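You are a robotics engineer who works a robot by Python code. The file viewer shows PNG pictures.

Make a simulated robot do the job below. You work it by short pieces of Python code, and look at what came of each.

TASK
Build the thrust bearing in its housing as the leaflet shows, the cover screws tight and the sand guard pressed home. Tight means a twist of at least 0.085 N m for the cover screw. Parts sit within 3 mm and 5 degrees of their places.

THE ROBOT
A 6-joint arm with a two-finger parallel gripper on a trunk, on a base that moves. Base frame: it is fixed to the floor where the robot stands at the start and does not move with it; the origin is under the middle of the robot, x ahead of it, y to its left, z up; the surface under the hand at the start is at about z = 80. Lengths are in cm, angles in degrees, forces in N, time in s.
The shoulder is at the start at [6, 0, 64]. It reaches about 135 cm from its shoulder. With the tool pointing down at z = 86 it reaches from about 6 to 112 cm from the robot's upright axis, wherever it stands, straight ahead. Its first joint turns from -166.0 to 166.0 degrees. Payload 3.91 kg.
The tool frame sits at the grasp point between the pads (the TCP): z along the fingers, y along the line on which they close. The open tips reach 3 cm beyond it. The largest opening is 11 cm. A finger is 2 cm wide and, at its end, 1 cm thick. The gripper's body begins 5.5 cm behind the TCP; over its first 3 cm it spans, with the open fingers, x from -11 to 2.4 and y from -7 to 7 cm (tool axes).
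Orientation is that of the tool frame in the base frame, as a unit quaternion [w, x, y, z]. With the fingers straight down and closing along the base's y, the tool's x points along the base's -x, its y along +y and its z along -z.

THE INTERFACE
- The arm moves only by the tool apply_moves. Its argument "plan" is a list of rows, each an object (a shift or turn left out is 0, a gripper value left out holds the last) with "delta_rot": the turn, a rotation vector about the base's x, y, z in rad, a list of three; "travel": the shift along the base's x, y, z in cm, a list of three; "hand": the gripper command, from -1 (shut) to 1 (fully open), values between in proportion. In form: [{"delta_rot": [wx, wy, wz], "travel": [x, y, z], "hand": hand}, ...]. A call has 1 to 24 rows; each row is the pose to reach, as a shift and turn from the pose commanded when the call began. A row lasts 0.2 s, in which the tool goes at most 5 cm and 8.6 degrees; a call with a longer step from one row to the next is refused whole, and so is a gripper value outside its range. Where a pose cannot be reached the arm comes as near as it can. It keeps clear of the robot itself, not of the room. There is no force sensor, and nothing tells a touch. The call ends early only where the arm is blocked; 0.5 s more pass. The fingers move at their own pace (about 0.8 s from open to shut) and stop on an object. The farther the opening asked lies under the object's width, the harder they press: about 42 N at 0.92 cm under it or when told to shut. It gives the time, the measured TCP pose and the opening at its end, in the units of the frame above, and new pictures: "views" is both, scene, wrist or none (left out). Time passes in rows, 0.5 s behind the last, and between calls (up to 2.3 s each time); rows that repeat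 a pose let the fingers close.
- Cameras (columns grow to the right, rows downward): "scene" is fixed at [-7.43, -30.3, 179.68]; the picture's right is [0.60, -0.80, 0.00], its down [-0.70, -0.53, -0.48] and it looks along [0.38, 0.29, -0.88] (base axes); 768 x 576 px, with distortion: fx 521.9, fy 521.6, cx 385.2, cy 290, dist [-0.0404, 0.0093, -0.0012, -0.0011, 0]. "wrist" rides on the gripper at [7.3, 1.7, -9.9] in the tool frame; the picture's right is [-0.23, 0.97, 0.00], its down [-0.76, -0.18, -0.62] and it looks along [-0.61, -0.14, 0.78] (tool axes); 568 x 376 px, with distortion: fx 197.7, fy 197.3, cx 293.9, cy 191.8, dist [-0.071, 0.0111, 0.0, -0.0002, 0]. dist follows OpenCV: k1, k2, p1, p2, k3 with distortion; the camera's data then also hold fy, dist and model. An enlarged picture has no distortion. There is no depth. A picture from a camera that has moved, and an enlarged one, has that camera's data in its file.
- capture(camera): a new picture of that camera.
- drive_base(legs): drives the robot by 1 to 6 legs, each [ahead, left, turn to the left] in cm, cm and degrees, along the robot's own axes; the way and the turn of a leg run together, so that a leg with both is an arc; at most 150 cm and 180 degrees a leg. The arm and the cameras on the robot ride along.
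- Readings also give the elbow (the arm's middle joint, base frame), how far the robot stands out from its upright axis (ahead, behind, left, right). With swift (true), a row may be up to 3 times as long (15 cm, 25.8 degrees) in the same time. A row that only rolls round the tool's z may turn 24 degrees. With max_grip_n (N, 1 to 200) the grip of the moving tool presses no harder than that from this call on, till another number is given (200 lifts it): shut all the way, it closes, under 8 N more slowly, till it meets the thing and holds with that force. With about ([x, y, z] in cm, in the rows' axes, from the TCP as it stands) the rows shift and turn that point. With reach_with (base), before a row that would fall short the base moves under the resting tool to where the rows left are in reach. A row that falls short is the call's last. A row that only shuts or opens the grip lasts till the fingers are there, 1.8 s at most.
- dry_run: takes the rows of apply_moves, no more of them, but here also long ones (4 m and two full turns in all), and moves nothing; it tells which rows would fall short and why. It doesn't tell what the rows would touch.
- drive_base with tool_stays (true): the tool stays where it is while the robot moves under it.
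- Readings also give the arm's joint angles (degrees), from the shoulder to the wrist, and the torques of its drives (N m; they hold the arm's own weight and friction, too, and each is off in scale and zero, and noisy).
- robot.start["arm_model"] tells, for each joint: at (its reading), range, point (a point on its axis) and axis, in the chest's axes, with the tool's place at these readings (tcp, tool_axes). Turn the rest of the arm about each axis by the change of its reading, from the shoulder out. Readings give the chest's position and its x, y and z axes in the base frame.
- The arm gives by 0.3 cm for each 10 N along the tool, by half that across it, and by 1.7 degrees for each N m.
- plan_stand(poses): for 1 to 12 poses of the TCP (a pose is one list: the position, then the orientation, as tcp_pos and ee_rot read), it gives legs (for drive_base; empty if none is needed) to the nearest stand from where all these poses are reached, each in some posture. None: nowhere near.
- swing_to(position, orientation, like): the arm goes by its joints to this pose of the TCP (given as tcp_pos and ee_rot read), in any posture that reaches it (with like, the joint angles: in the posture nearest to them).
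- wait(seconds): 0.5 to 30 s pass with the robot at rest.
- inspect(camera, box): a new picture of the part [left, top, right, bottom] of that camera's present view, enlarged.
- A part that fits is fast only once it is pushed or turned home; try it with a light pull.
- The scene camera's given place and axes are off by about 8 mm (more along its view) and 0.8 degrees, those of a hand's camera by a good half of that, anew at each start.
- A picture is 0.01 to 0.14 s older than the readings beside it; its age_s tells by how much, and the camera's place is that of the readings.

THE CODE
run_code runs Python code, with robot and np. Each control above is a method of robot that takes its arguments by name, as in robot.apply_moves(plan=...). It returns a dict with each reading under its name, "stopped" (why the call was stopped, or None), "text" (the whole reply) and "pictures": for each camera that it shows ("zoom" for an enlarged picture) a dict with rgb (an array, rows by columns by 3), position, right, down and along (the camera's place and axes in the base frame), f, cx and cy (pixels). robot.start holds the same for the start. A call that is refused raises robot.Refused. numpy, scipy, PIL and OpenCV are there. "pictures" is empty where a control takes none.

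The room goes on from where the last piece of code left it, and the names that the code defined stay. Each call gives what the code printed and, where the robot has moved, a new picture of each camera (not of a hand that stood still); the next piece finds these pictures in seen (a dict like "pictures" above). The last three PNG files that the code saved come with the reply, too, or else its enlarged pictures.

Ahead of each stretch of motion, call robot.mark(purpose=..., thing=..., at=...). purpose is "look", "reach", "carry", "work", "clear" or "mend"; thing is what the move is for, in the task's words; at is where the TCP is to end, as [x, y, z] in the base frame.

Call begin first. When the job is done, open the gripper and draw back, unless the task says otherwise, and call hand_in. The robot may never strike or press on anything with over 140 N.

Request:
begin()

```text
The code runs in /workdir/runs/start0.
time_s: 0.0
tcp_pos: [46.74, 45.04, 114.52]
ee_rot: [0.0, -0.001, 1.0, 0.001]
width: 11.0
joint angles: [-48.0, 2.1, 0.0, 80.2, 0.0, 97.5, 47.9]
joint torques: [-0.7, -26.73, 0.0, -19.96, -0.14, -0.09, -0.03]
elbow: [10.39, 5.08, 123.01]
robot x, y, heading: [-0.04, -0.08, 0.2]
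stands out: [58.8, 30.5, 52.1, 30.5]
chest position: [6.23, 0.1, 64.37]
chest axes: [[1.0, 0.0, -0.0021], [0.0, 1.0, -0.0013], [0.0021, 0.0013, 1.0]]
at 0 s; pictures: scene, wrist
```

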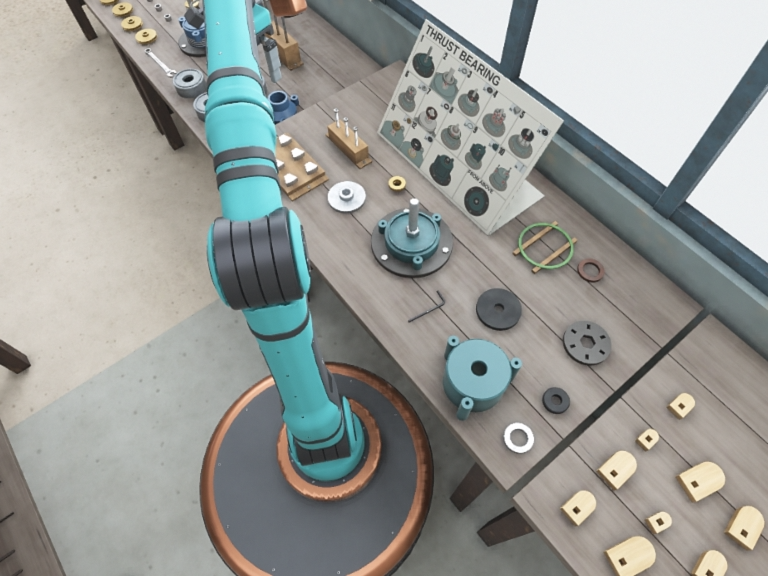

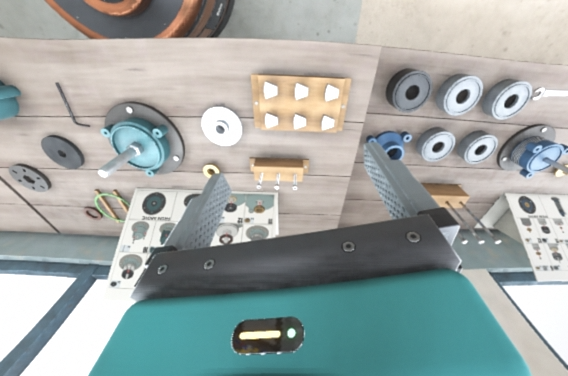

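```python
from PIL import Image
import json
print({k:v for k,v in robot.start.items() if k not in ('pictures','text')})
r=robot.inspect(camera='scene', box=[370,10,570,240])
print(r['text'])
z=r['pictures']['zoom']
print({k:v for k,v in z.items() if k!='rgb'}, z['rgb'].shape)
Image.fromarray(z['rgb']).save('leaf.png')
```

```text
{'stopped': None, 'time_s': 0.0, 'tcp_pos': [46.74, 45.04, 114.52], 'ee_rot': [0.0, -0.001, 1.0, 0.001], 'width': 11.0, 'joint angles': [-48.0, 2.1, 0.0, 80.2, 0.0, 97.5, 47.9], 'joint torques': [-0.7, -26.73, 0.0, -19.96, -0.14, -0.09, -0.03], 'elbow': [10.39, 5.08, 123.01], 'robot x, y, heading': [-0.04, -0.08, 0.2], 'stands out': [58.8, 30.5, 52.1, 30.5], 'chest position': [6.23, 0.1, 64.37], 'chest axes': [[1.0, 0.0, -0.0021], [0.0, 1.0, -0.0013], [0.0021, 0.0013, 1.0]], 'arm_model': {'at': [-47.96, 2.13, 0.0, 80.18, -0.02, 97.49, 47.9], 'range': [[-164.0, 164.0], [-84.0, 118.0], [0.0, 0.0], [2.0, 147.0], [-164.0, 164.0], [-115.0, 115.0], [-172.0, 172.0]], 'point': [[-0.1, -0.06, -15.24], [-0.13, -0.08, -0.24], [0.27, 0.39, 17.53], [4.31, 4.91, 58.84], [15.51, 17.33, 65.81], [40.19, 44.71, 70.87], [40.22, 44.74, 63.87]], 'axis': [[0.0021, 0.0013, -1.0], [-0.7427, 0.6696, -0.0007], [0.0, 0.0, 0.0], [-0.7427, 0.6696, -0.0007], [0.6633, 0.7359, 0.1361], [-0.7427, 0.6696, -0.001], [0.0046, 0.0036, -1.0]], 'slides': [False, False, False, False, False, False, False], 'tcp': [40.28, 44.79, 50.37], 'tool_axes': [[-1.0, -0.0011, -0.0046], [-0.0011, 1.0, 0.0036], [0.0046, 0.0036, -1.0]]}}
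2.46 times; it has an f, cx and cy of its own
{'position': array([ -7.43, -30.3 , 179.68]), 'right': array([ 0.6017, -0.7987,  0.    ]), 'down': array([-0.7004, -0.5276, -0.4808]), 'along': array([ 0.384 ,  0.2893, -0.8768]), 'f': 1284.2, 'cx': 171.5, 'cy': 698.9, 'age_s': 0.07} (576, 768, 3)
at 0 s; pictures: leaf.png
```

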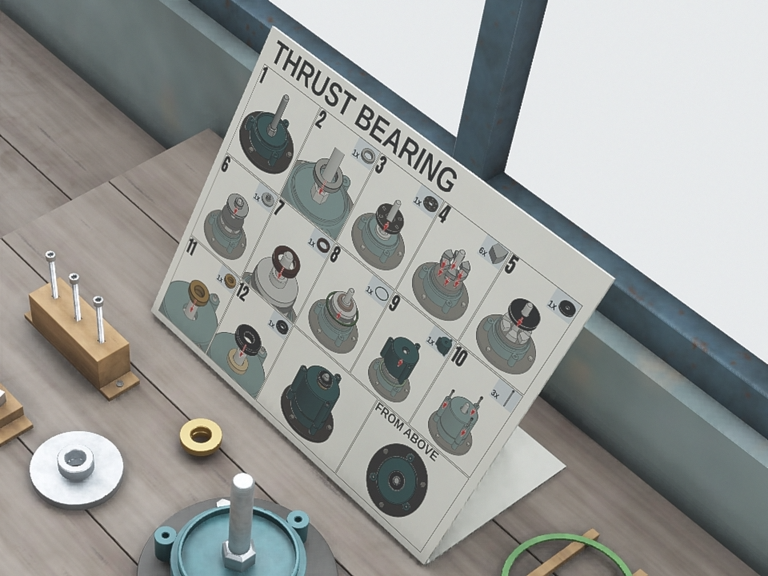

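```python
import cv2
def zoom(box,cam='scene'):
    r=robot.inspect(camera=cam, box=box)
    return r['pictures']['zoom']
def proj(z,P):
    P=np.asarray(P,float)-z['position']
    d=P@z['along']
    return np.stack([z['cx']+z['f']*(P@z['right'])/d, z['cy']+z['f']*(P@z['down'])/d],-1)
def ray(z,u,v):
    d=z['along']+z['right']*(u-z['cx'])/z['f']+z['down']*(v-z['cy'])/z['f']
    return d/np.linalg.norm(d)
def onz(z,u,v,h):
    d=ray(z,u,v); return z['position']+d*(h-z['position'][2])/d[2]
z0=z
# leaflet corners in z0
cs=np.array([[273,26],[615,279],[425,565],[152,312]],float)
dirs=np.array([ray(z0,*c) for c in cs])
W,H=2100,1650
tiles=[]
for bx in [370,430,490]:
  for by in [10,75,140]:
    tiles.append(zoom([bx-10,by,bx+118,by+96]))
out=np.zeros((H,W,3));wt=np.zeros((H,W,1))
for t in tiles:
    pc=proj(t,t['position']+dirs*100)
    M=cv2.getPerspectiveTransform(pc.astype('f4'),np.array([[0,0],[W,0],[W,H],[0,H]],'f4'))
    im=cv2.warpPerspective(t['rgb'],M,(W,H),flags=cv2.INTER_CUBIC).astype(float)
    m=np.zeros(t['rgb'].shape[:2],'f4');m[3:-3,3:-3]=1
    m=cv2.warpPerspective(m,M,(W,H))[...,None]
    out+=im*m;wt+=m
leaf=(out/np.maximum(wt,1e-3)).astype('u1')
Image.fromarray(leaf).save('leaf_rect.png')
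```

```text
at 0 s; pictures: none, as the robot has not moved
```

View /workdir/runs/start0/leaf_rect.png

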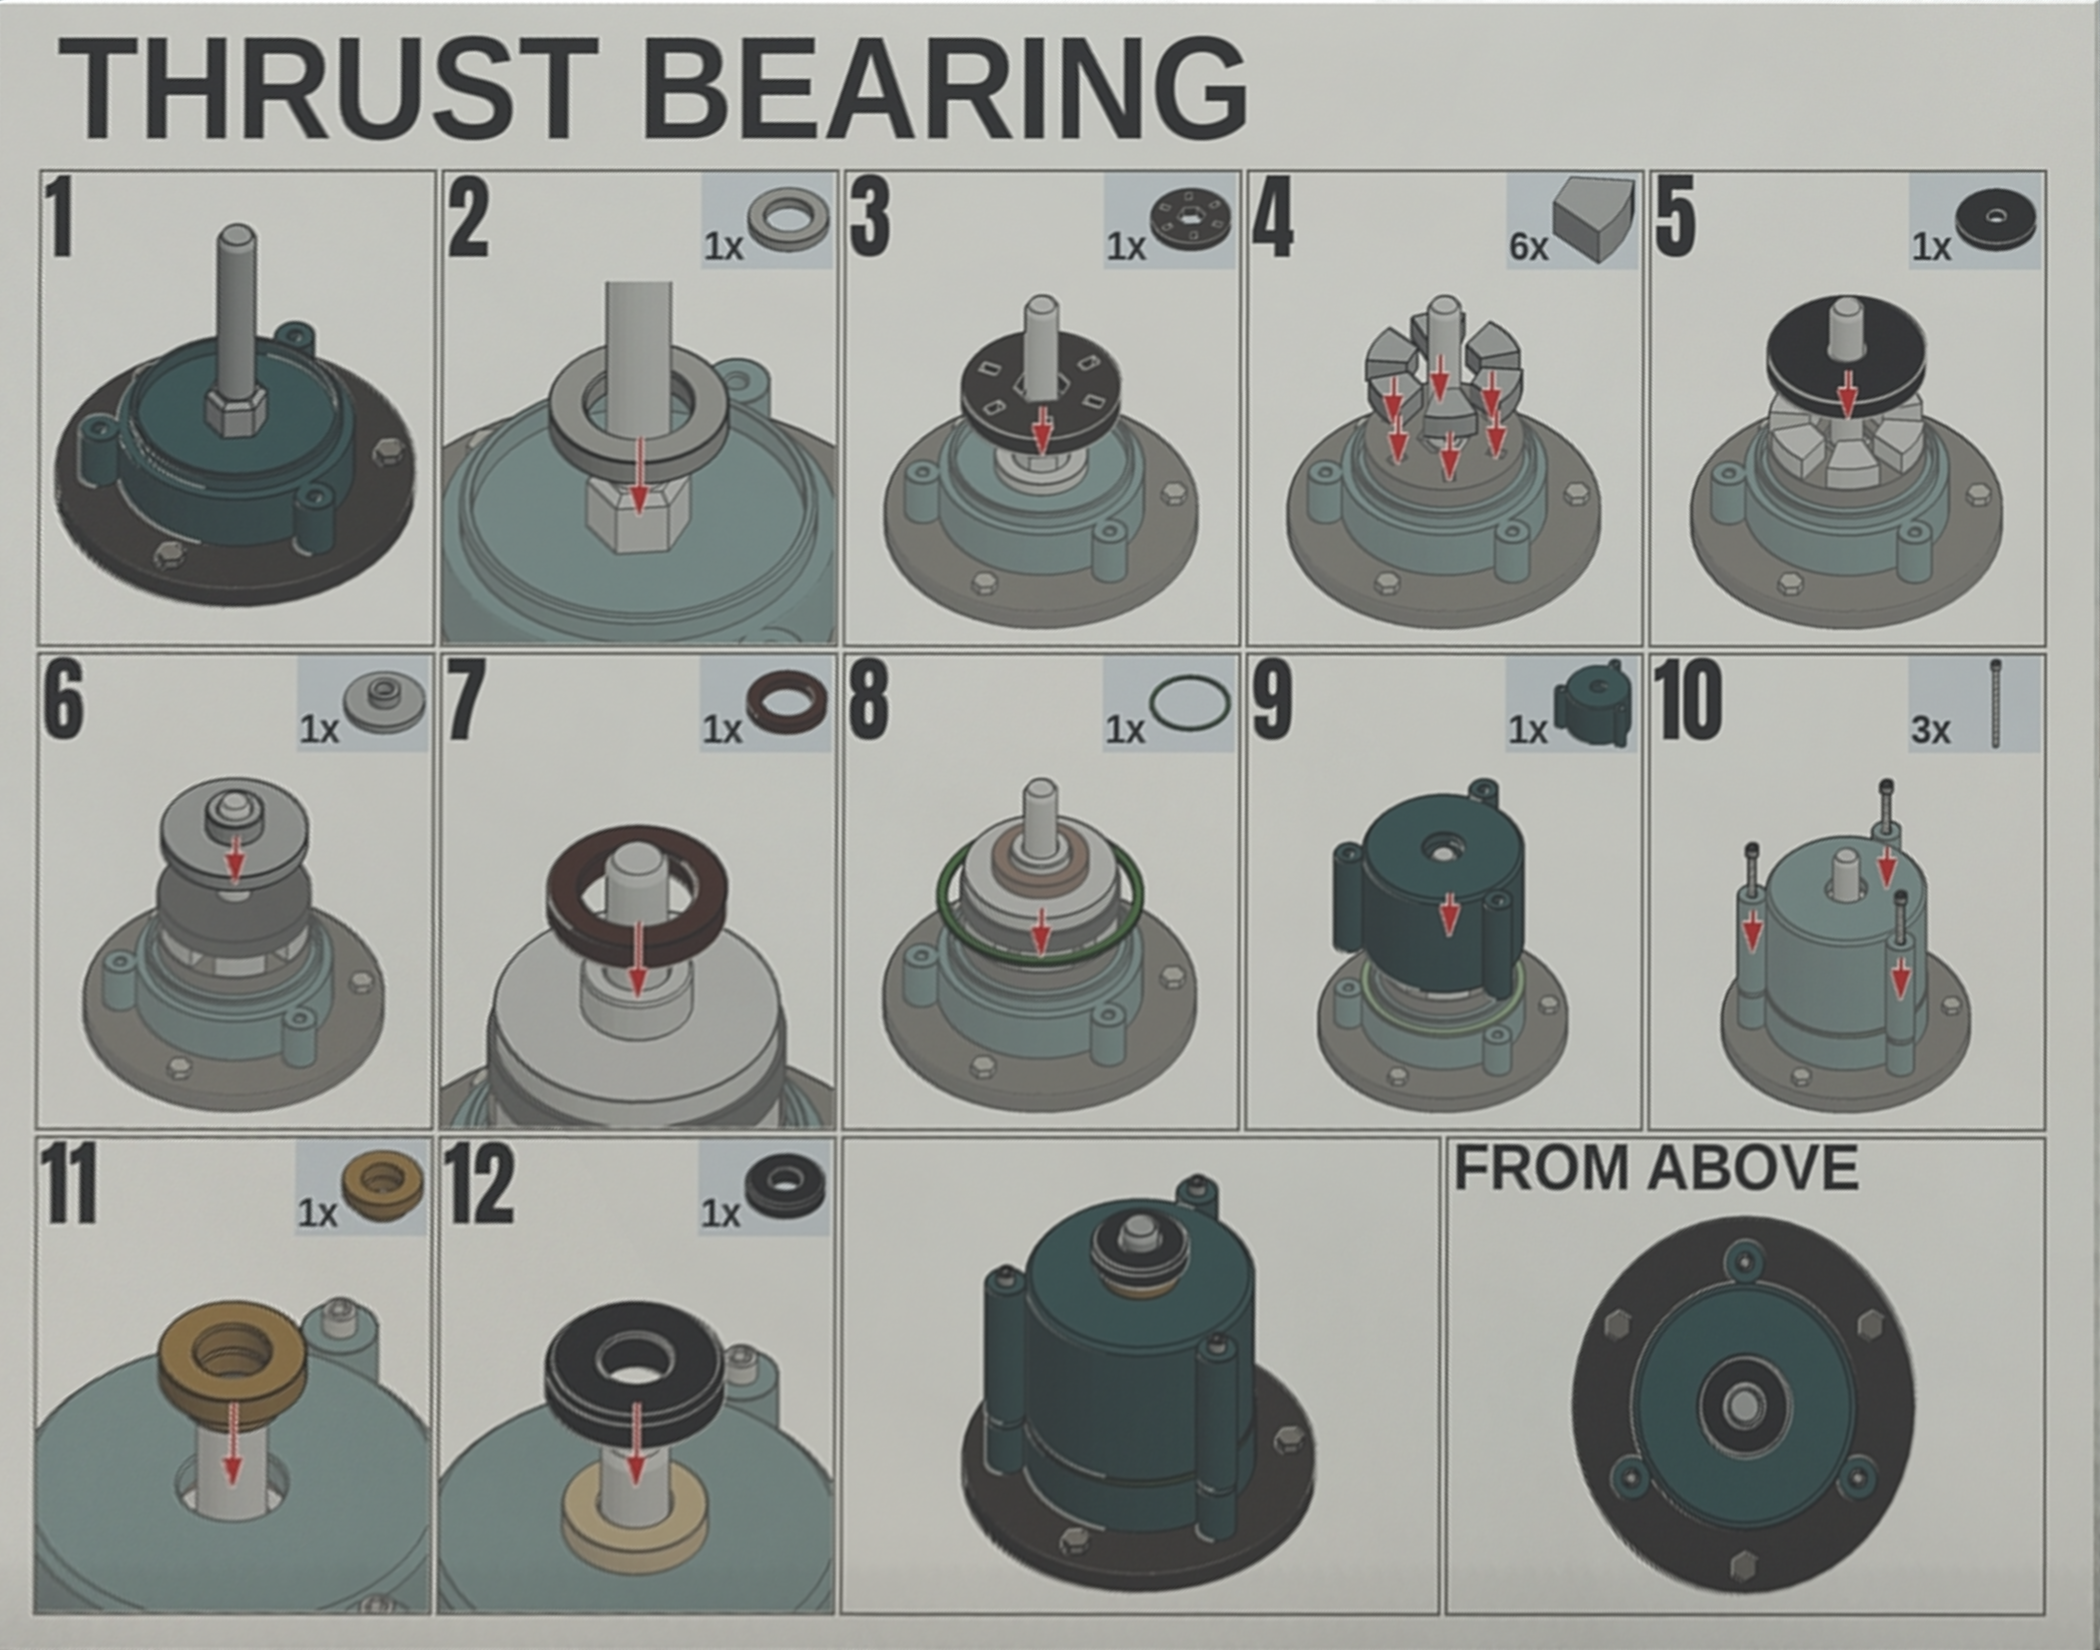

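```python
def save(z,n): Image.fromarray(z['rgb'] if isinstance(z,dict) else z).save(n)
S={}
S['house']=zoom([348,190,476,286]); save(S['house'],'a.png')
S['pads']=zoom([265,105,393,201]); save(S['pads'],'b.png')
S['run']=zoom([305,150,433,246]); save(S['run'],'c.png')
```

```text
at 0 s; pictures: a.png, b.png, c.png
```

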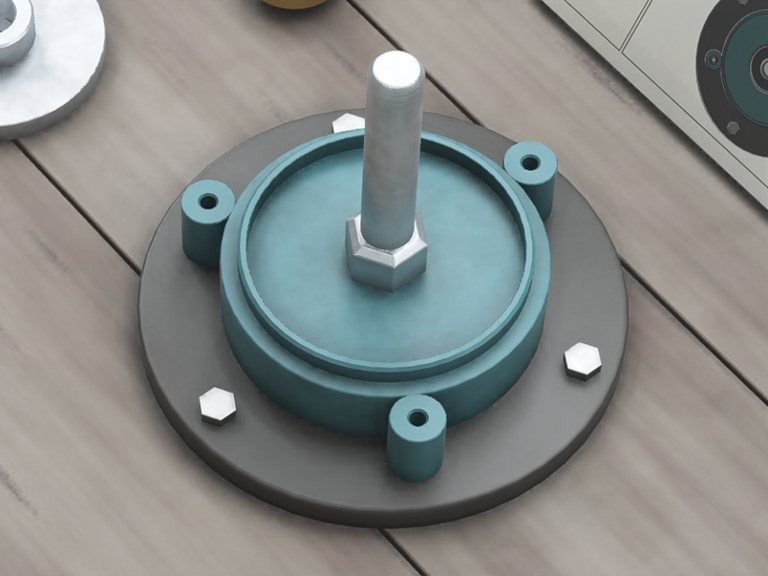

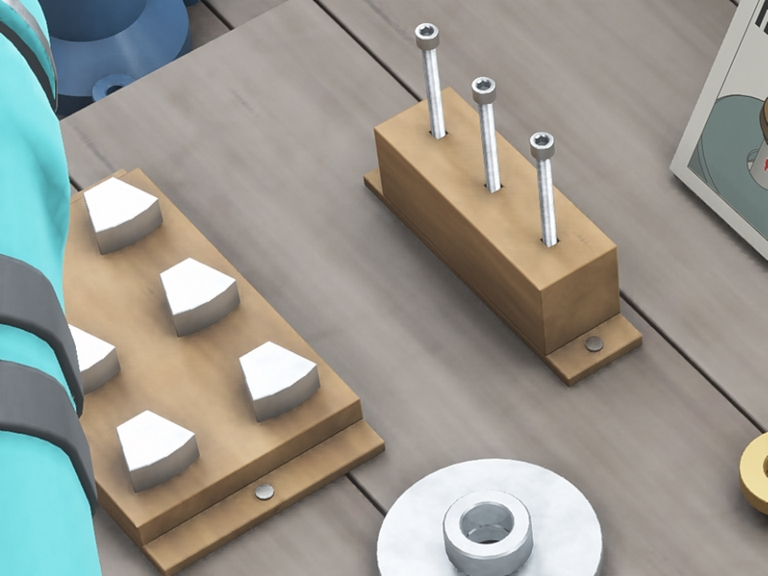

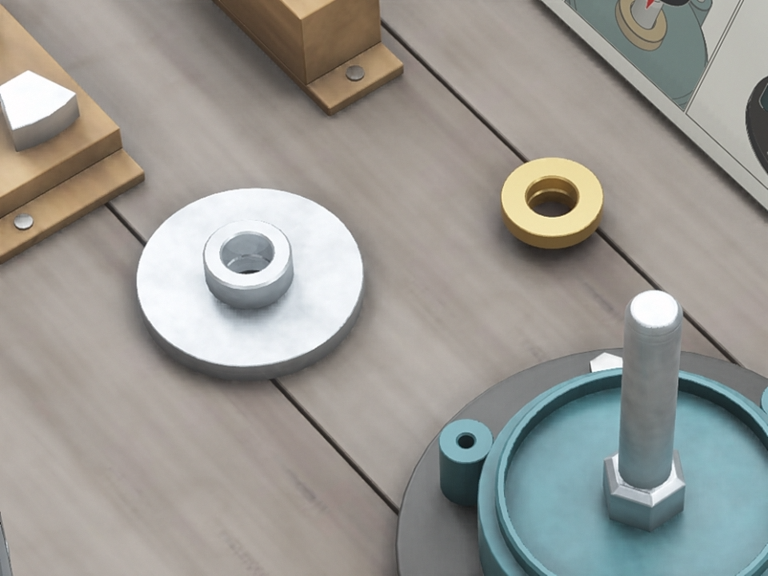

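```python
S['oring']=zoom([495,205,623,301]); save(S['oring'],'a.png')
S['carr']=zoom([500,285,628,381]); save(S['carr'],'b.png')
S['cover']=zoom([420,330,548,426]); save(S['cover'],'c.png')
```

```text
at 0 s; pictures: a.png, b.png, c.png
```

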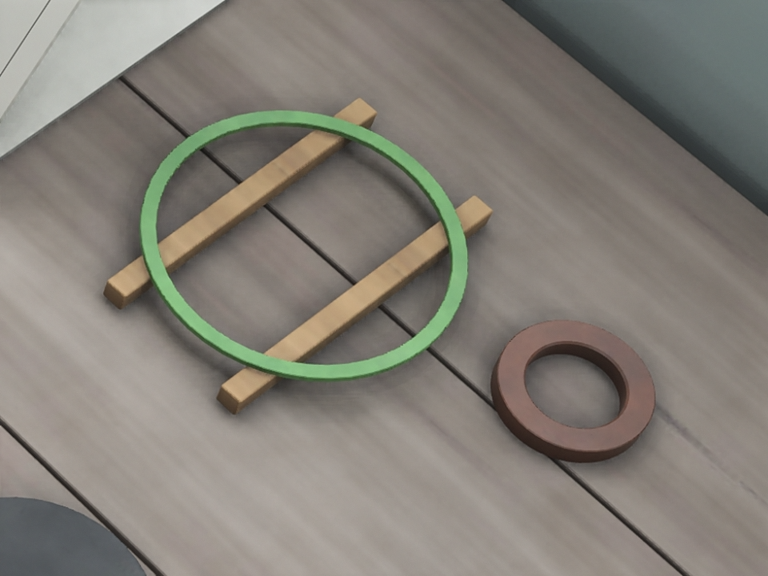

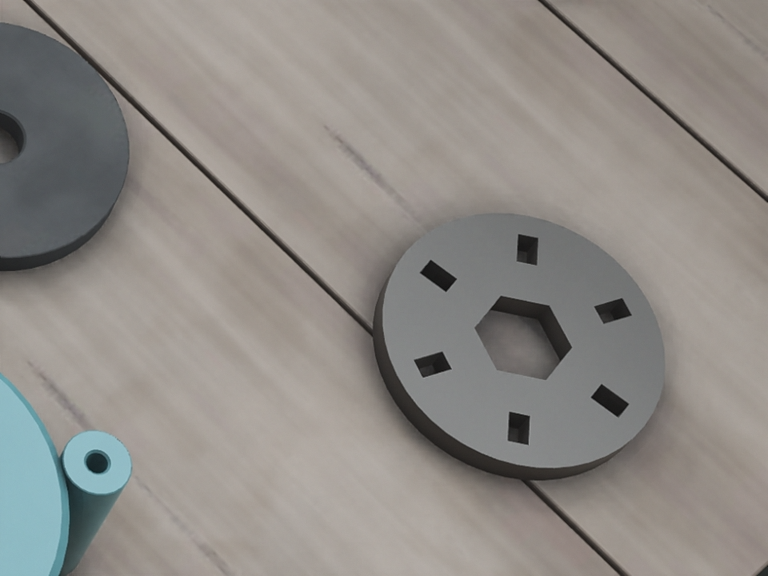

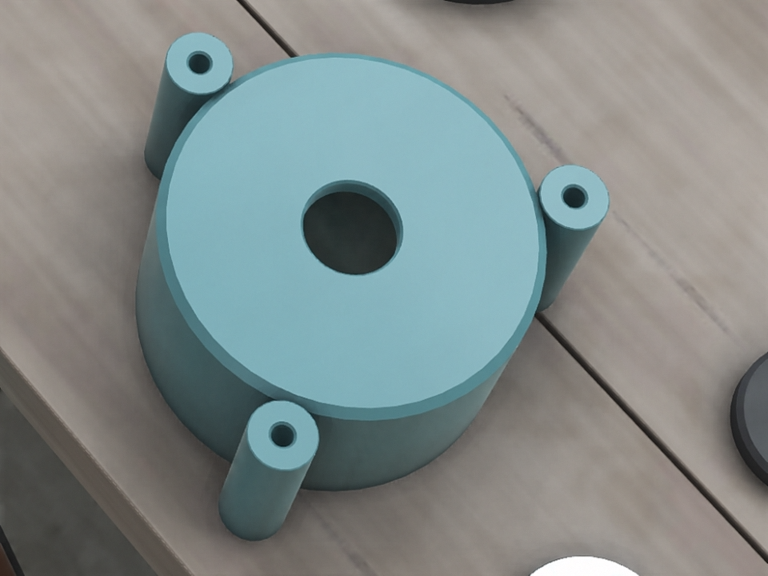

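```python
S['key']=zoom([398,260,526,356]); save(S['key'],'a.png')
S['wash']=zoom([475,370,603,466]); save(S['wash'],'b.png')
S['all']=zoom([250,90,650,470]); save(S['all'],'c.png')
```

```text
at 0 s; pictures: a.png, b.png, c.png
```

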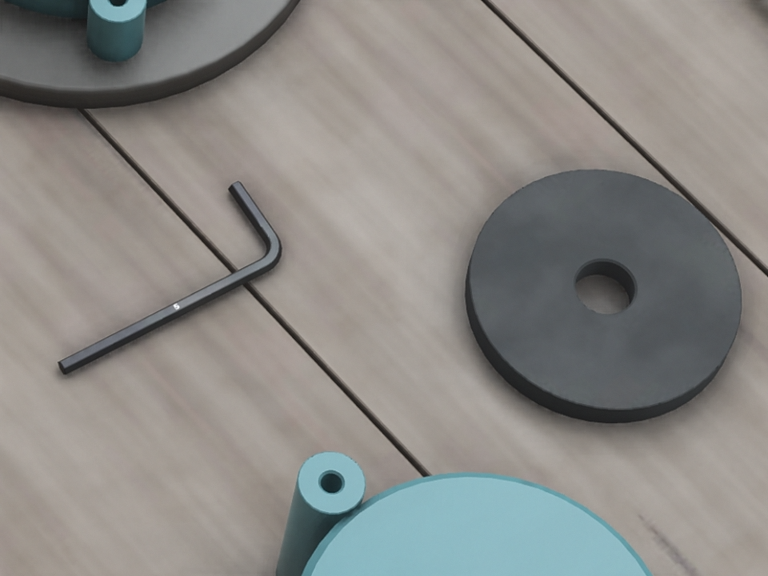

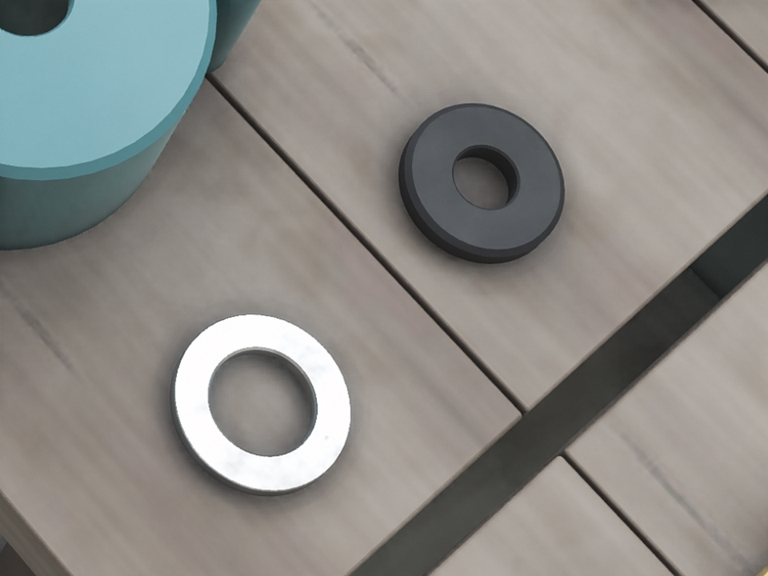

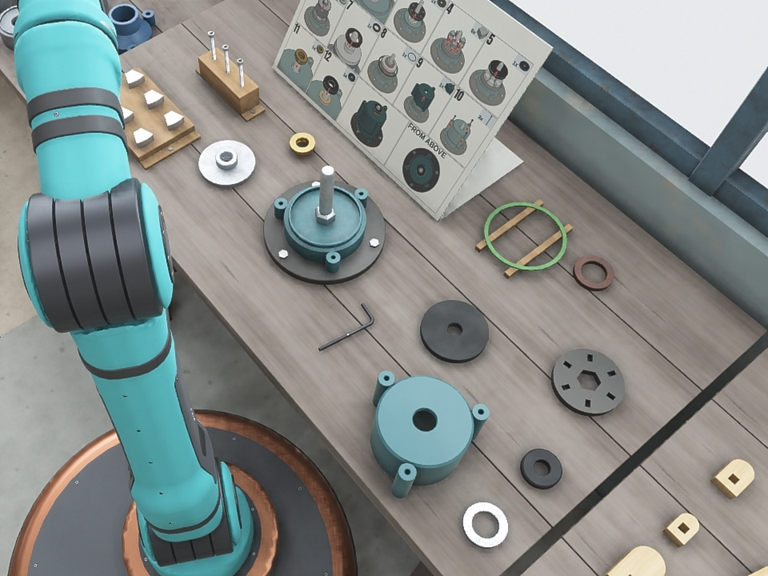

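```python
def ortho(z,x0,x1,y0,y1,h,s):
    # picture: right = -y, up = +x
    ys=y1-(np.arange(int((y1-y0)*s))+.5)/s; xs=x1-(np.arange(int((x1-x0)*s))+.5)/s
    Y,X=np.meshgrid(ys,xs)
    uv=proj(z,np.stack([X,Y,np.full_like(X,h)],-1)).astype('f4')
    return cv2.remap(z['rgb'],uv[...,0],uv[...,1],cv2.INTER_CUBIC)
o=ortho(S['all'],15,85,-50,50,80,12)
for x in range(20,85,10):
    cv2.line(o,(0,int((85-x)*12)),(1200,int((85-x)*12)),(255,255,0),1); cv2.putText(o,str(x),(0,int((85-x)*12)),0,.5,(255,0,0))
for y in range(-40,50,10):
    cv2.line(o,(int((50-y)*12),0),(int((50-y)*12),840),(255,255,0),1); cv2.putText(o,str(y),(int((50-y)*12),15),0,.5,(255,0,0))
save(o,'a.png')
W0={}
W0['a']=zoom([190,60,350,200],'wrist'); save(W0['a'],'b.png')
W0['b']=zoom([70,85,220,200],'wrist'); save(W0['b'],'c.png')
print({k:v for k,v in W0['a'].items() if k!='rgb'},W0['a']['rgb'].shape)
print({k:v for k,v in robot.start['pictures']['wrist'].items() if k!='rgb'})
```

```text
{'position': array([ 39.53,  46.81, 124.46]), 'right': array([ 2.260e-01,  9.741e-01, -4.000e-04]), 'down': array([ 0.7606, -0.1762,  0.6248]), 'along': array([ 0.6086, -0.1416, -0.7807]), 'f': 505.4, 'cx': 349.1, 'cy': 355.1, 'age_s': 0.051} (377, 568, 3)
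{'position': array([ 39.53,  46.81, 124.46]), 'right': array([ 2.260e-01,  9.741e-01, -4.000e-04]), 'down': array([ 0.7606, -0.1762,  0.6248]), 'along': array([ 0.6086, -0.1416, -0.7807]), 'f': 197.7, 'cx': 293.9, 'cy': 191.8, 'fy': 197.3, 'dist': array([-0.071 ,  0.0111,  0.    , -0.0002,  0.    ]), 'model': 'radial', 'age_s': 0.051}
at 0 s; pictures: a.png, b.png, c.png
```

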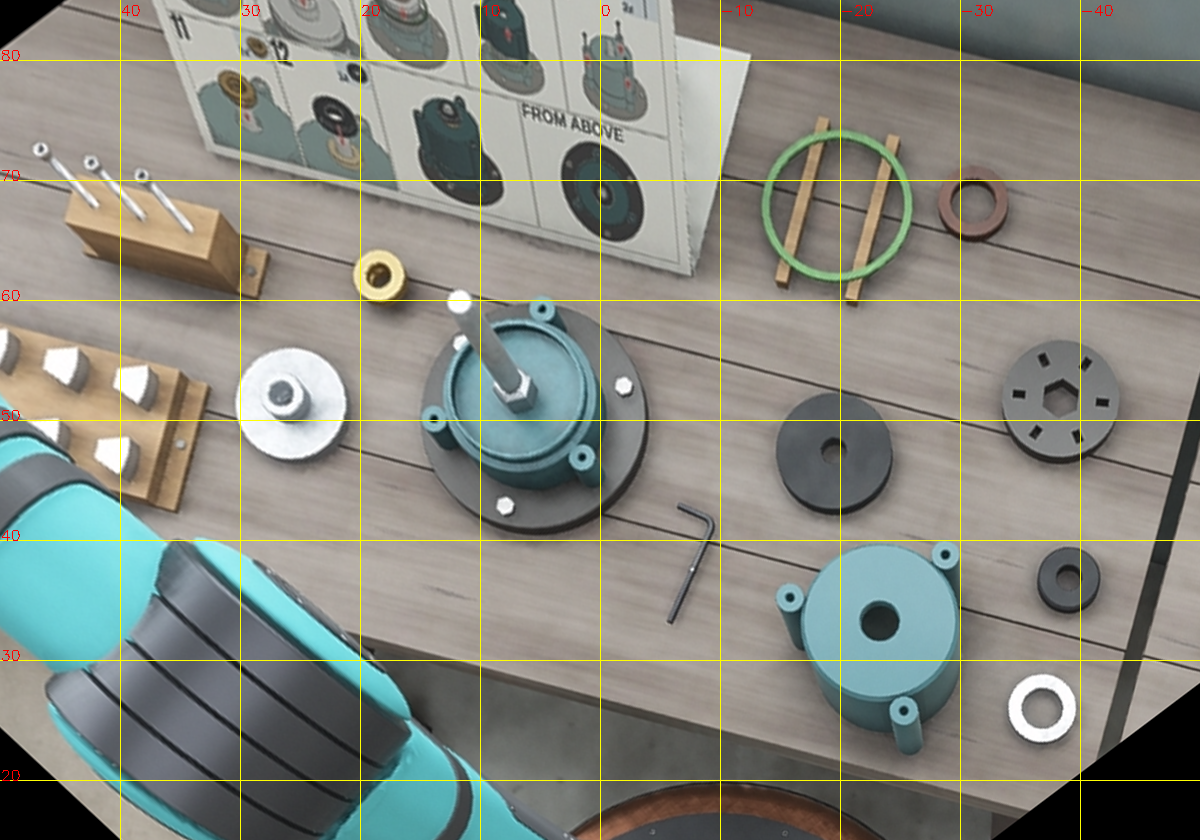

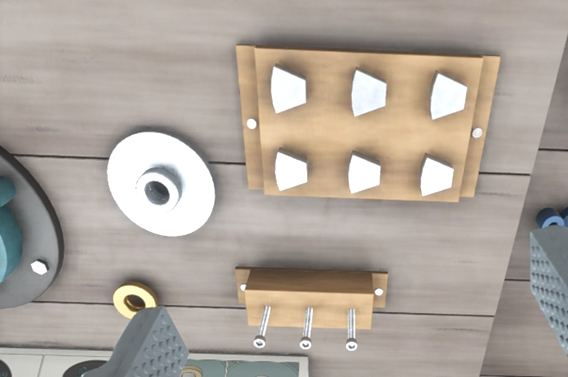

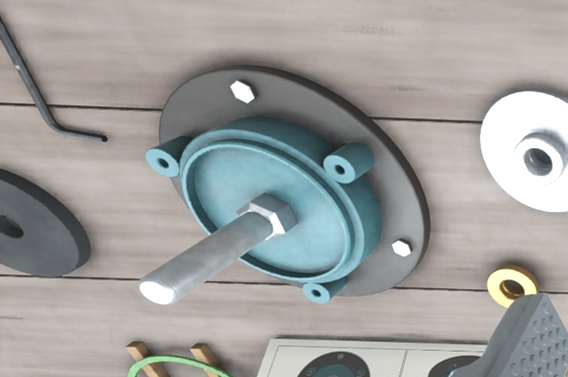

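```python
from scipy.spatial.transform import Rotation as Rot
from scipy.optimize import least_squares
from scipy.ndimage import map_coordinates, gaussian_filter
import pickle
CAM={'scene':dict(f=521.9,fy=521.6,cx=385.2,cy=290,d=[-0.0404,0.0093,-0.0012,-0.0011,0],W=768,H=576),
     'wrist':dict(f=197.7,fy=197.3,cx=293.9,cy=191.8,d=[-0.071,0.0111,0,-0.0002,0],W=568,H=376)}
cur={'scene':robot.start['pictures']['scene'],'wrist':robot.start['pictures']['wrist']}
def projd(cam,P):
    c=CAM[cam];p=cur[cam]
    Q=np.asarray(P,float)-p['position']
    q=np.array([Q@p['right'],Q@p['down'],Q@p['along']])
    K=np.array([[c['f'],0,c['cx']],[0,c['fy'],c['cy']],[0,0,1]])
    return cv2.projectPoints(q[None],np.zeros(3),np.zeros(3),K,np.array(c['d'],float))[0].ravel()
def look(P,k=6,cam='wrist'):
    c=CAM[cam];u,v=projd(cam,P)
    w=c['W']/k;h=c['H']/k
    l=float(np.clip(u-w/2,0,c['W']-w));t=float(np.clip(v-h/2,0,c['H']-h))
    z=zoom([int(l),int(t),int(l)+int(round(w)),int(t)+int(round(h))],cam); z['cam']=cam
    return z
for k in S: S[k]['cam']='scene'
W0={}
for n,P,k in [('house',[50,6,86],4.5),('run',[51,25,81],6),('bush',[61,18,81],6),('screws',[64,36,88],6),('pads',[49,43,83],5.5),('key',[38,-8,80],6),('disc',[47,-19,81],6),('oring',[67,-20,81],6),('carr',[51,-38,81],6)]:
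    W0[n]=look(P,k)
    print(n,W0[n]['f'],W0[n]['cx'],W0[n]['cy'],W0[n]['rgb'].shape)
def grid(ims,nc=2):
    ims=[i['rgb'] if isinstance(i,dict) else i for i in ims]
    h=max(i.shape[0] for i in ims);w=max(i.shape[1] for i in ims)
    nr=-(-len(ims)//nc)
    o=np.zeros((nr*h,nc*w,3),'u1')
    for k,i in enumerate(ims): o[k//nc*h:k//nc*h+i.shape[0],k%nc*w:k%nc*w+i.shape[1]]=i
    return o
save(W0['house'],'a.png')
save(grid([W0[n] for n in ['run','bush','screws','pads']]),'b.png')
F0={}
F0['l']=zoom([150,160,260,260],'wrist');F0['r']=zoom([350,125,470,235],'wrist')
save(grid([F0['l'],F0['r']]),'c.png')
```

```text
house 761.8 976.3 357.5 (377, 568, 3)
run 1100.3 760.3 560.0 (377, 568, 3)
bush 1121.0 800.6 320.0 (377, 568, 3)
screws 1166.5 418.2 249.8 (377, 568, 3)
pads 1030.4 329.5 674.8 (377, 568, 3)
key 952.6 1518.7 633.8 (377, 568, 3)
disc 951.8 1530.6 389.6 (377, 568, 3)
oring 997.0 1271.0 95.5 (377, 568, 3)
carr 956.3 1599.6 255.3 (377, 568, 3)
at 0 s; pictures: a.png, b.png, c.png
```

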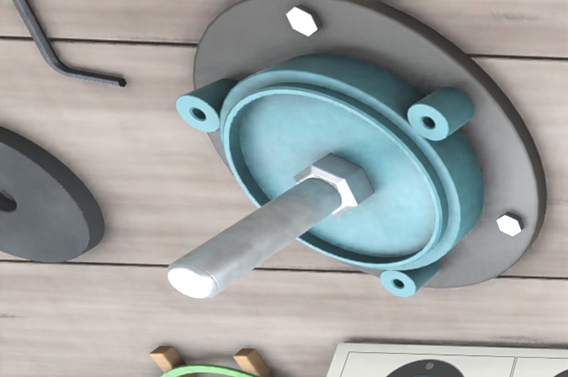

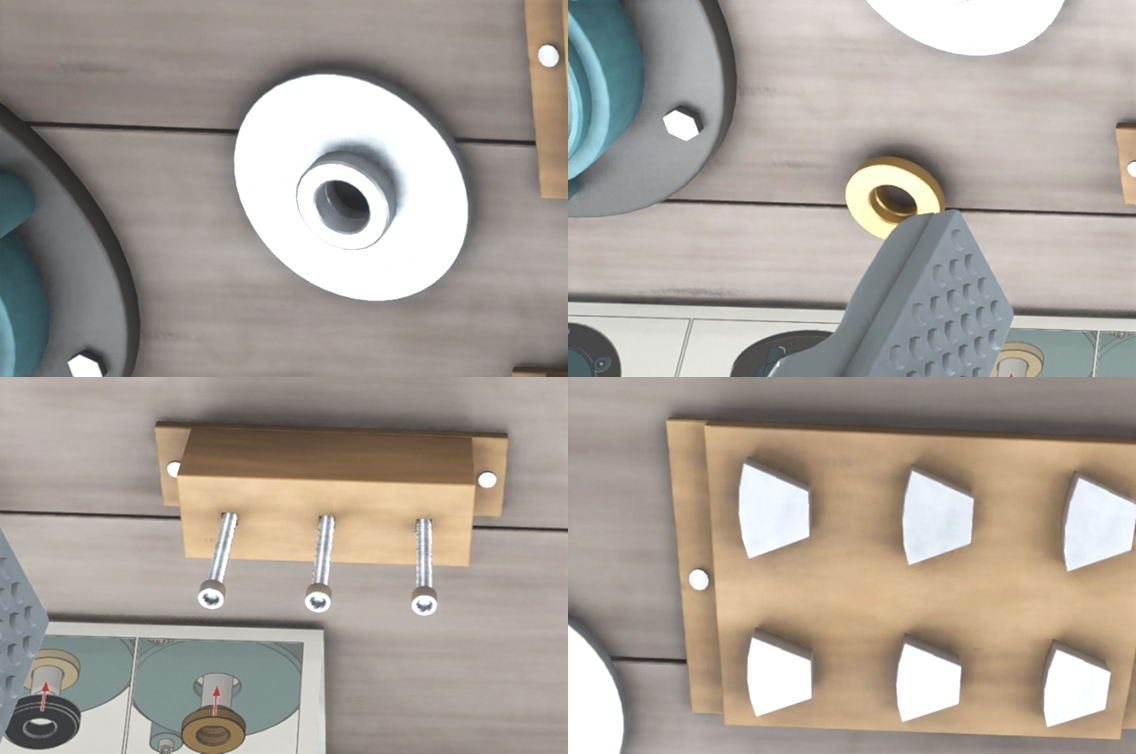

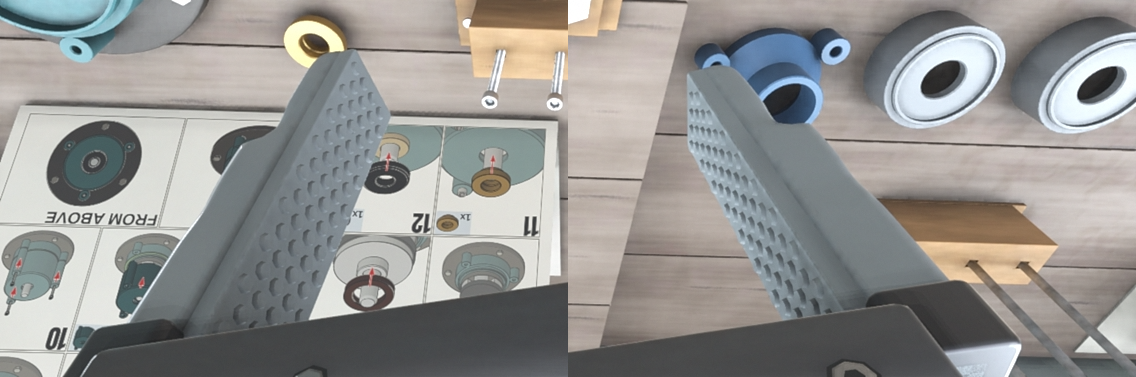

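```python
def tri(obs):
    A=np.zeros((3,3));b=np.zeros(3)
    for z,u,v in obs:
        d=ray(z,u,v);M=np.eye(3)-np.outer(d,d);A+=M;b+=M@z['position']
    P=np.linalg.solve(A,b)
    return P,[round(float(np.linalg.norm(np.cross(P-z['position'],ray(z,u,v)))),2) for z,u,v in obs]
np.set_printoptions(precision=3,suppress=True,linewidth=160)
pts={'shaft':[(S['house'],396,69),(W0['house'],191,281)],
'lugL':[(S['house'],208,201),(W0['house'],428,122)],
'lugF':[(S['house'],531,162),(W0['house'],398,283)],
'lugN':[(S['house'],417,417),(W0['house'],198,114)],
'boltN':[(S['house'],217,403),(W0['house'],302,21)],
'run':[(S['run'],247,251),(W0['run'],344,206)],
'bush':[(S['run'],552,196),(W0['bush'],893-568,199)],
'sc1':[(S['pads'],542,140),(W0['screws'],210,598-377)],
'sc2':[(S['pads'],483,85),(W0['screws'],317,602-377)],
'sc3':[(S['pads'],426,31),(W0['screws'],424,605-377)],
'rivS':[(S['pads'],594,343),(W0['screws'],175,469-377)],
'rivP':[(S['pads'],264,491),(W0['pads'],698-568,580-377)],
'padc':[(S['pads'],318,365),(W0['pads'],757-568,715-377)],
'key':[(S['key'],235,186),(W0['house'],122,81)],
}
for k,o in pts.items(): print(k,*tri(o))
# finger tip corners in tool frame from nominal camera
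def toolR(q): return Rot.from_quat([q[1],q[2],q[3],q[0]]).as_matrix()
R0=toolR(robot.start['ee_rot']);p0=np.array(robot.start['tcp_pos'])
w=robot.start['pictures']['wrist']
print(R0.T@(w['position']-p0),R0.T@w['right'],R0.T@w['down'],R0.T@w['along'])
for z,u,v in [(F0['l'],355,50),(F0['l'],391,115),(F0['r'],688-568,72),(F0['r'],689-568,152)]:
    P=onz(z,u,v,p0[2]-3); print(R0.T@(P-p0))
```

```text
shaft [50.433  5.827 93.856] [0.04, 0.04]
lugL [48.681 12.718 82.382] [0.04, 0.04]
lugF [57.565  3.825 82.577] [0.01, 0.01]
lugN [45.354  0.643 82.64 ] [0.09, 0.09]
boltN [42.686  7.845 80.09 ] [0.12, 0.12]
run [52.071 26.405 80.31 ] [0.02, 0.02]
bush [62.259 18.528 79.705] [0.0, 0.0]
sc1 [64.361 32.66  88.078] [0.23, 0.23]
sc2 [65.504 36.652 87.96 ] [0.29, 0.29]
sc3 [66.687 40.68  87.786] [0.32, 0.32]
rivS [63.646 29.86  78.595] [0.18, 0.18]
rivP [48.918 36.004 78.287] [0.01, 0.01]
padc [54.174 37.155 80.557] [0.03, 0.03]
key [43.266 -6.332 78.823] [0.17, 0.17]
[ 7.206  1.804 -9.936] [-0.228  0.974  0.002] [-0.76  -0.176 -0.625] [-0.608 -0.144  0.78 ]
[ 0.274 -5.646  2.989]
[-1.567 -5.641  2.989]
[0.255 5.253 3.011]
[-1.837  5.258  3.011]
at 0 s; pictures: none, as the robot has not moved
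```

```python
RD=np.diag([-1.,1,-1])
def Rof(psi,th=0):
    return Rot.from_euler('z',psi,degrees=True).as_matrix()@Rot.from_euler('y',th,degrees=True).as_matrix()@RD
print(Rof(0,30))
ST=dict(p=np.array([46.8,45.08,114.55]),psi=0.,th=0.,w=11.,R=Rof(0,0),Rc=np.eye(3))
LOG=[]
def hand_of(w): return float(np.clip(w/5.5-1,-1,1))
def refresh(cams=('wrist',)):
    for c in cams: cur[c]=robot.capture(camera=c)['pictures'][c]
def send(rows,quiet=False,**kw):
    # rows: absolute (p,psi,th,w)
    for i in range(0,len(rows),24):
        plan=[]
        for p,psi,th,w in rows[i:i+24]:
            R=ST['Rc']@Rof(psi,th)
            plan.append(dict(travel=[float(a) for a in np.asarray(p)-ST['p']],delta_rot=[float(a) for a in Rot.from_matrix(R@ST['R'].T).as_rotvec()],hand=hand_of(w)))
        r=robot.apply_moves(plan=plan,**kw)
        ST.update(p=np.array(p,float),psi=psi,th=th,w=w,R=R); ST['r']=r
        if r['stopped']: print('STOPPED',r['text']); break
    refresh()
    LOG.append(dict(p=ST['p'].copy(),psi=ST['psi'],th=ST['th'],R=ST['R'].copy(),r={k:v for k,v in r.items() if k!='pictures'},cam={k:v for k,v in cur['wrist'].items() if k!='rgb'}))
    if not quiet: print('cmd',ST['p'],round(ST['psi'],2),round(ST['th'],2),'| tcp',r['tcp_pos'],r['ee_rot'],'w',r['width'],'j',r['joint angles'],'tq',r['joint torques'],'t',r['time_s'])
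    return r
def path(wps,v=4.6,a=8.0,smooth=1.0,ease=2):
    # wps: list of (p,psi,th,w[,speed factor]); smooth, eased rows through them
    K=[np.r_[ST['p'],ST['psi'],ST['th'],ST['w']]];T=[0.]
    for wp in wps:
        k=np.r_[wp[0],wp[1],wp[2],wp[3]].astype(float);sf=wp[4] if len(wp)>4 else 1
        d=k-K[-1]
        T.append(T[-1]+max(np.linalg.norm(d[:3])/(v*sf),np.hypot(d[3],d[4])/a,1e-3));K.append(k)
    K=np.array(K);T=np.array(T)
    n=int(np.ceil(T[-1]+ease));dt=0.02
    tt=np.arange(0,n+dt/2,dt)
    sp=np.minimum(1,np.minimum(tt,n-tt)/max(ease,1e-6)+1e-6);s=np.r_[0,np.cumsum((sp[1:]+sp[:-1])/2*dt)];s*=T[-1]/s[-1]
    rows=[]
    for i in range(1,n+1):
        si=s[int(round(i/dt))];h=min(smooth,si,T[-1]-si)
        ss=si+np.linspace(-h,h,9)
        k=np.array([np.interp(ss,T,K[:,j]).mean() for j in range(6)])
        rows.append((k[:3],k[3],k[4],k[5]))
    rows[-1]=(K[-1,:3],K[-1,3],K[-1,4],K[-1,5])
    return rows
def go(wps,purpose=None,thing=None,at=None,pk={},**kw):
    if purpose: robot.mark(purpose=purpose,thing=thing,at=[round(float(a),1) for a in (at if at is not None else wps[-1][0])])
    return send(path(wps,**pk),**kw)
go([([47,7,104],-35,0,11)],'reach','washer',at=[26,-37,83])
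```

```text
[[-0.866  0.    -0.5  ]
 [ 0.     1.     0.   ]
 [ 0.5    0.    -0.866]]
cmd [ 47.   7. 104.] -35.0 0.0 | tcp [46.96, 7.17, 104.02] [0.0, 0.301, 0.954, -0.001] w 11.0 j [-9.9, -17.5, 0.0, 109.8, -0.1, 87.7, 44.9] tq [-1.02, -7.73, 0.31, -20.38, -0.23, -0.19, -0.07] t 3.4
at 3 s; pictures: scene, wrist
```

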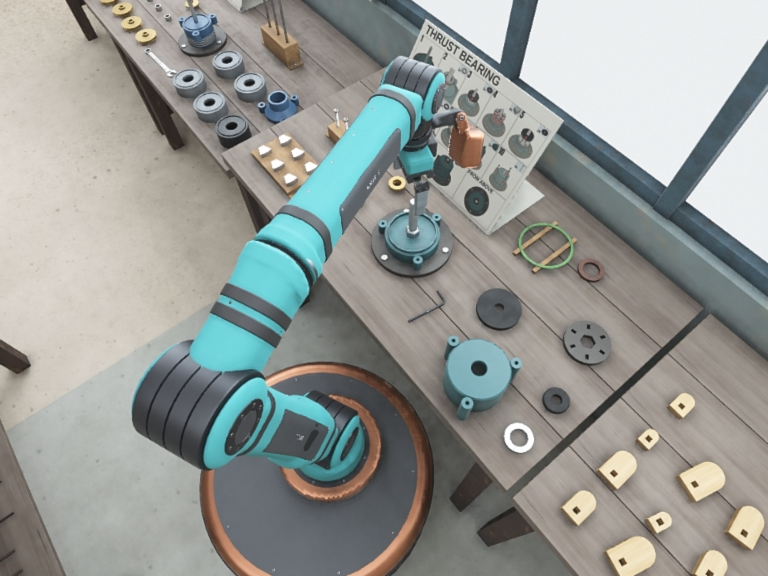

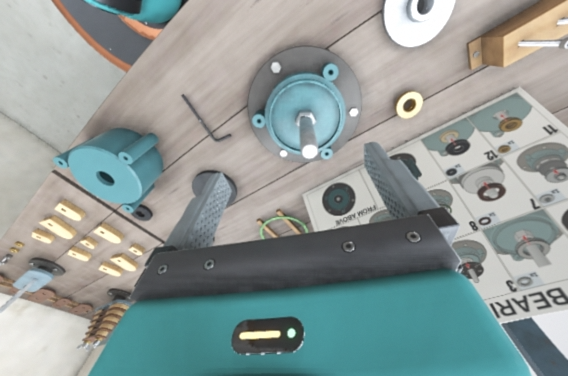

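```python
G1=zoom([365,75,525,225]);G1['cam']='scene';save(G1,'a.png')
W1={}
for n,P,k in [('house',[50.4,5.8,83],3.6),('house6',[50.4,5.8,86],4.6),('run',[52,26,81],6),('bush',[62,18,81],6),('screws',[64,34,85],5),('key',[39,-8,80],6),('cover',[32,-24,84],3.6),('oring',[66,-20,81],6)]:
    W1[n]=look(P,k)
save(cv2.resize(W1['house6']['rgb'],None,fx=2,fy=2,interpolation=cv2.INTER_CUBIC),'b.png')
save(grid([W1[n] for n in ['run','bush','screws','key','cover','oring']]),'c.png')
S['pads2']=zoom([240,112,368,208]);S['pads2']['cam']='scene'
def campose(c):
    Rw=np.array([c['right'],c['down'],c['along']]).T
    return np.array(c['position']),Rw
pw,Rw=campose(cur['wrist']);print(ST['R'].T@(pw-ST['p']),ST['R'].T@Rw)
```

```text
[ 7.376  1.904 -9.96 ] [[-0.227 -0.761 -0.608]
 [ 0.974 -0.177 -0.143]
 [ 0.002 -0.624  0.781]]
at 3 s; pictures: a.png, b.png, c.png
```

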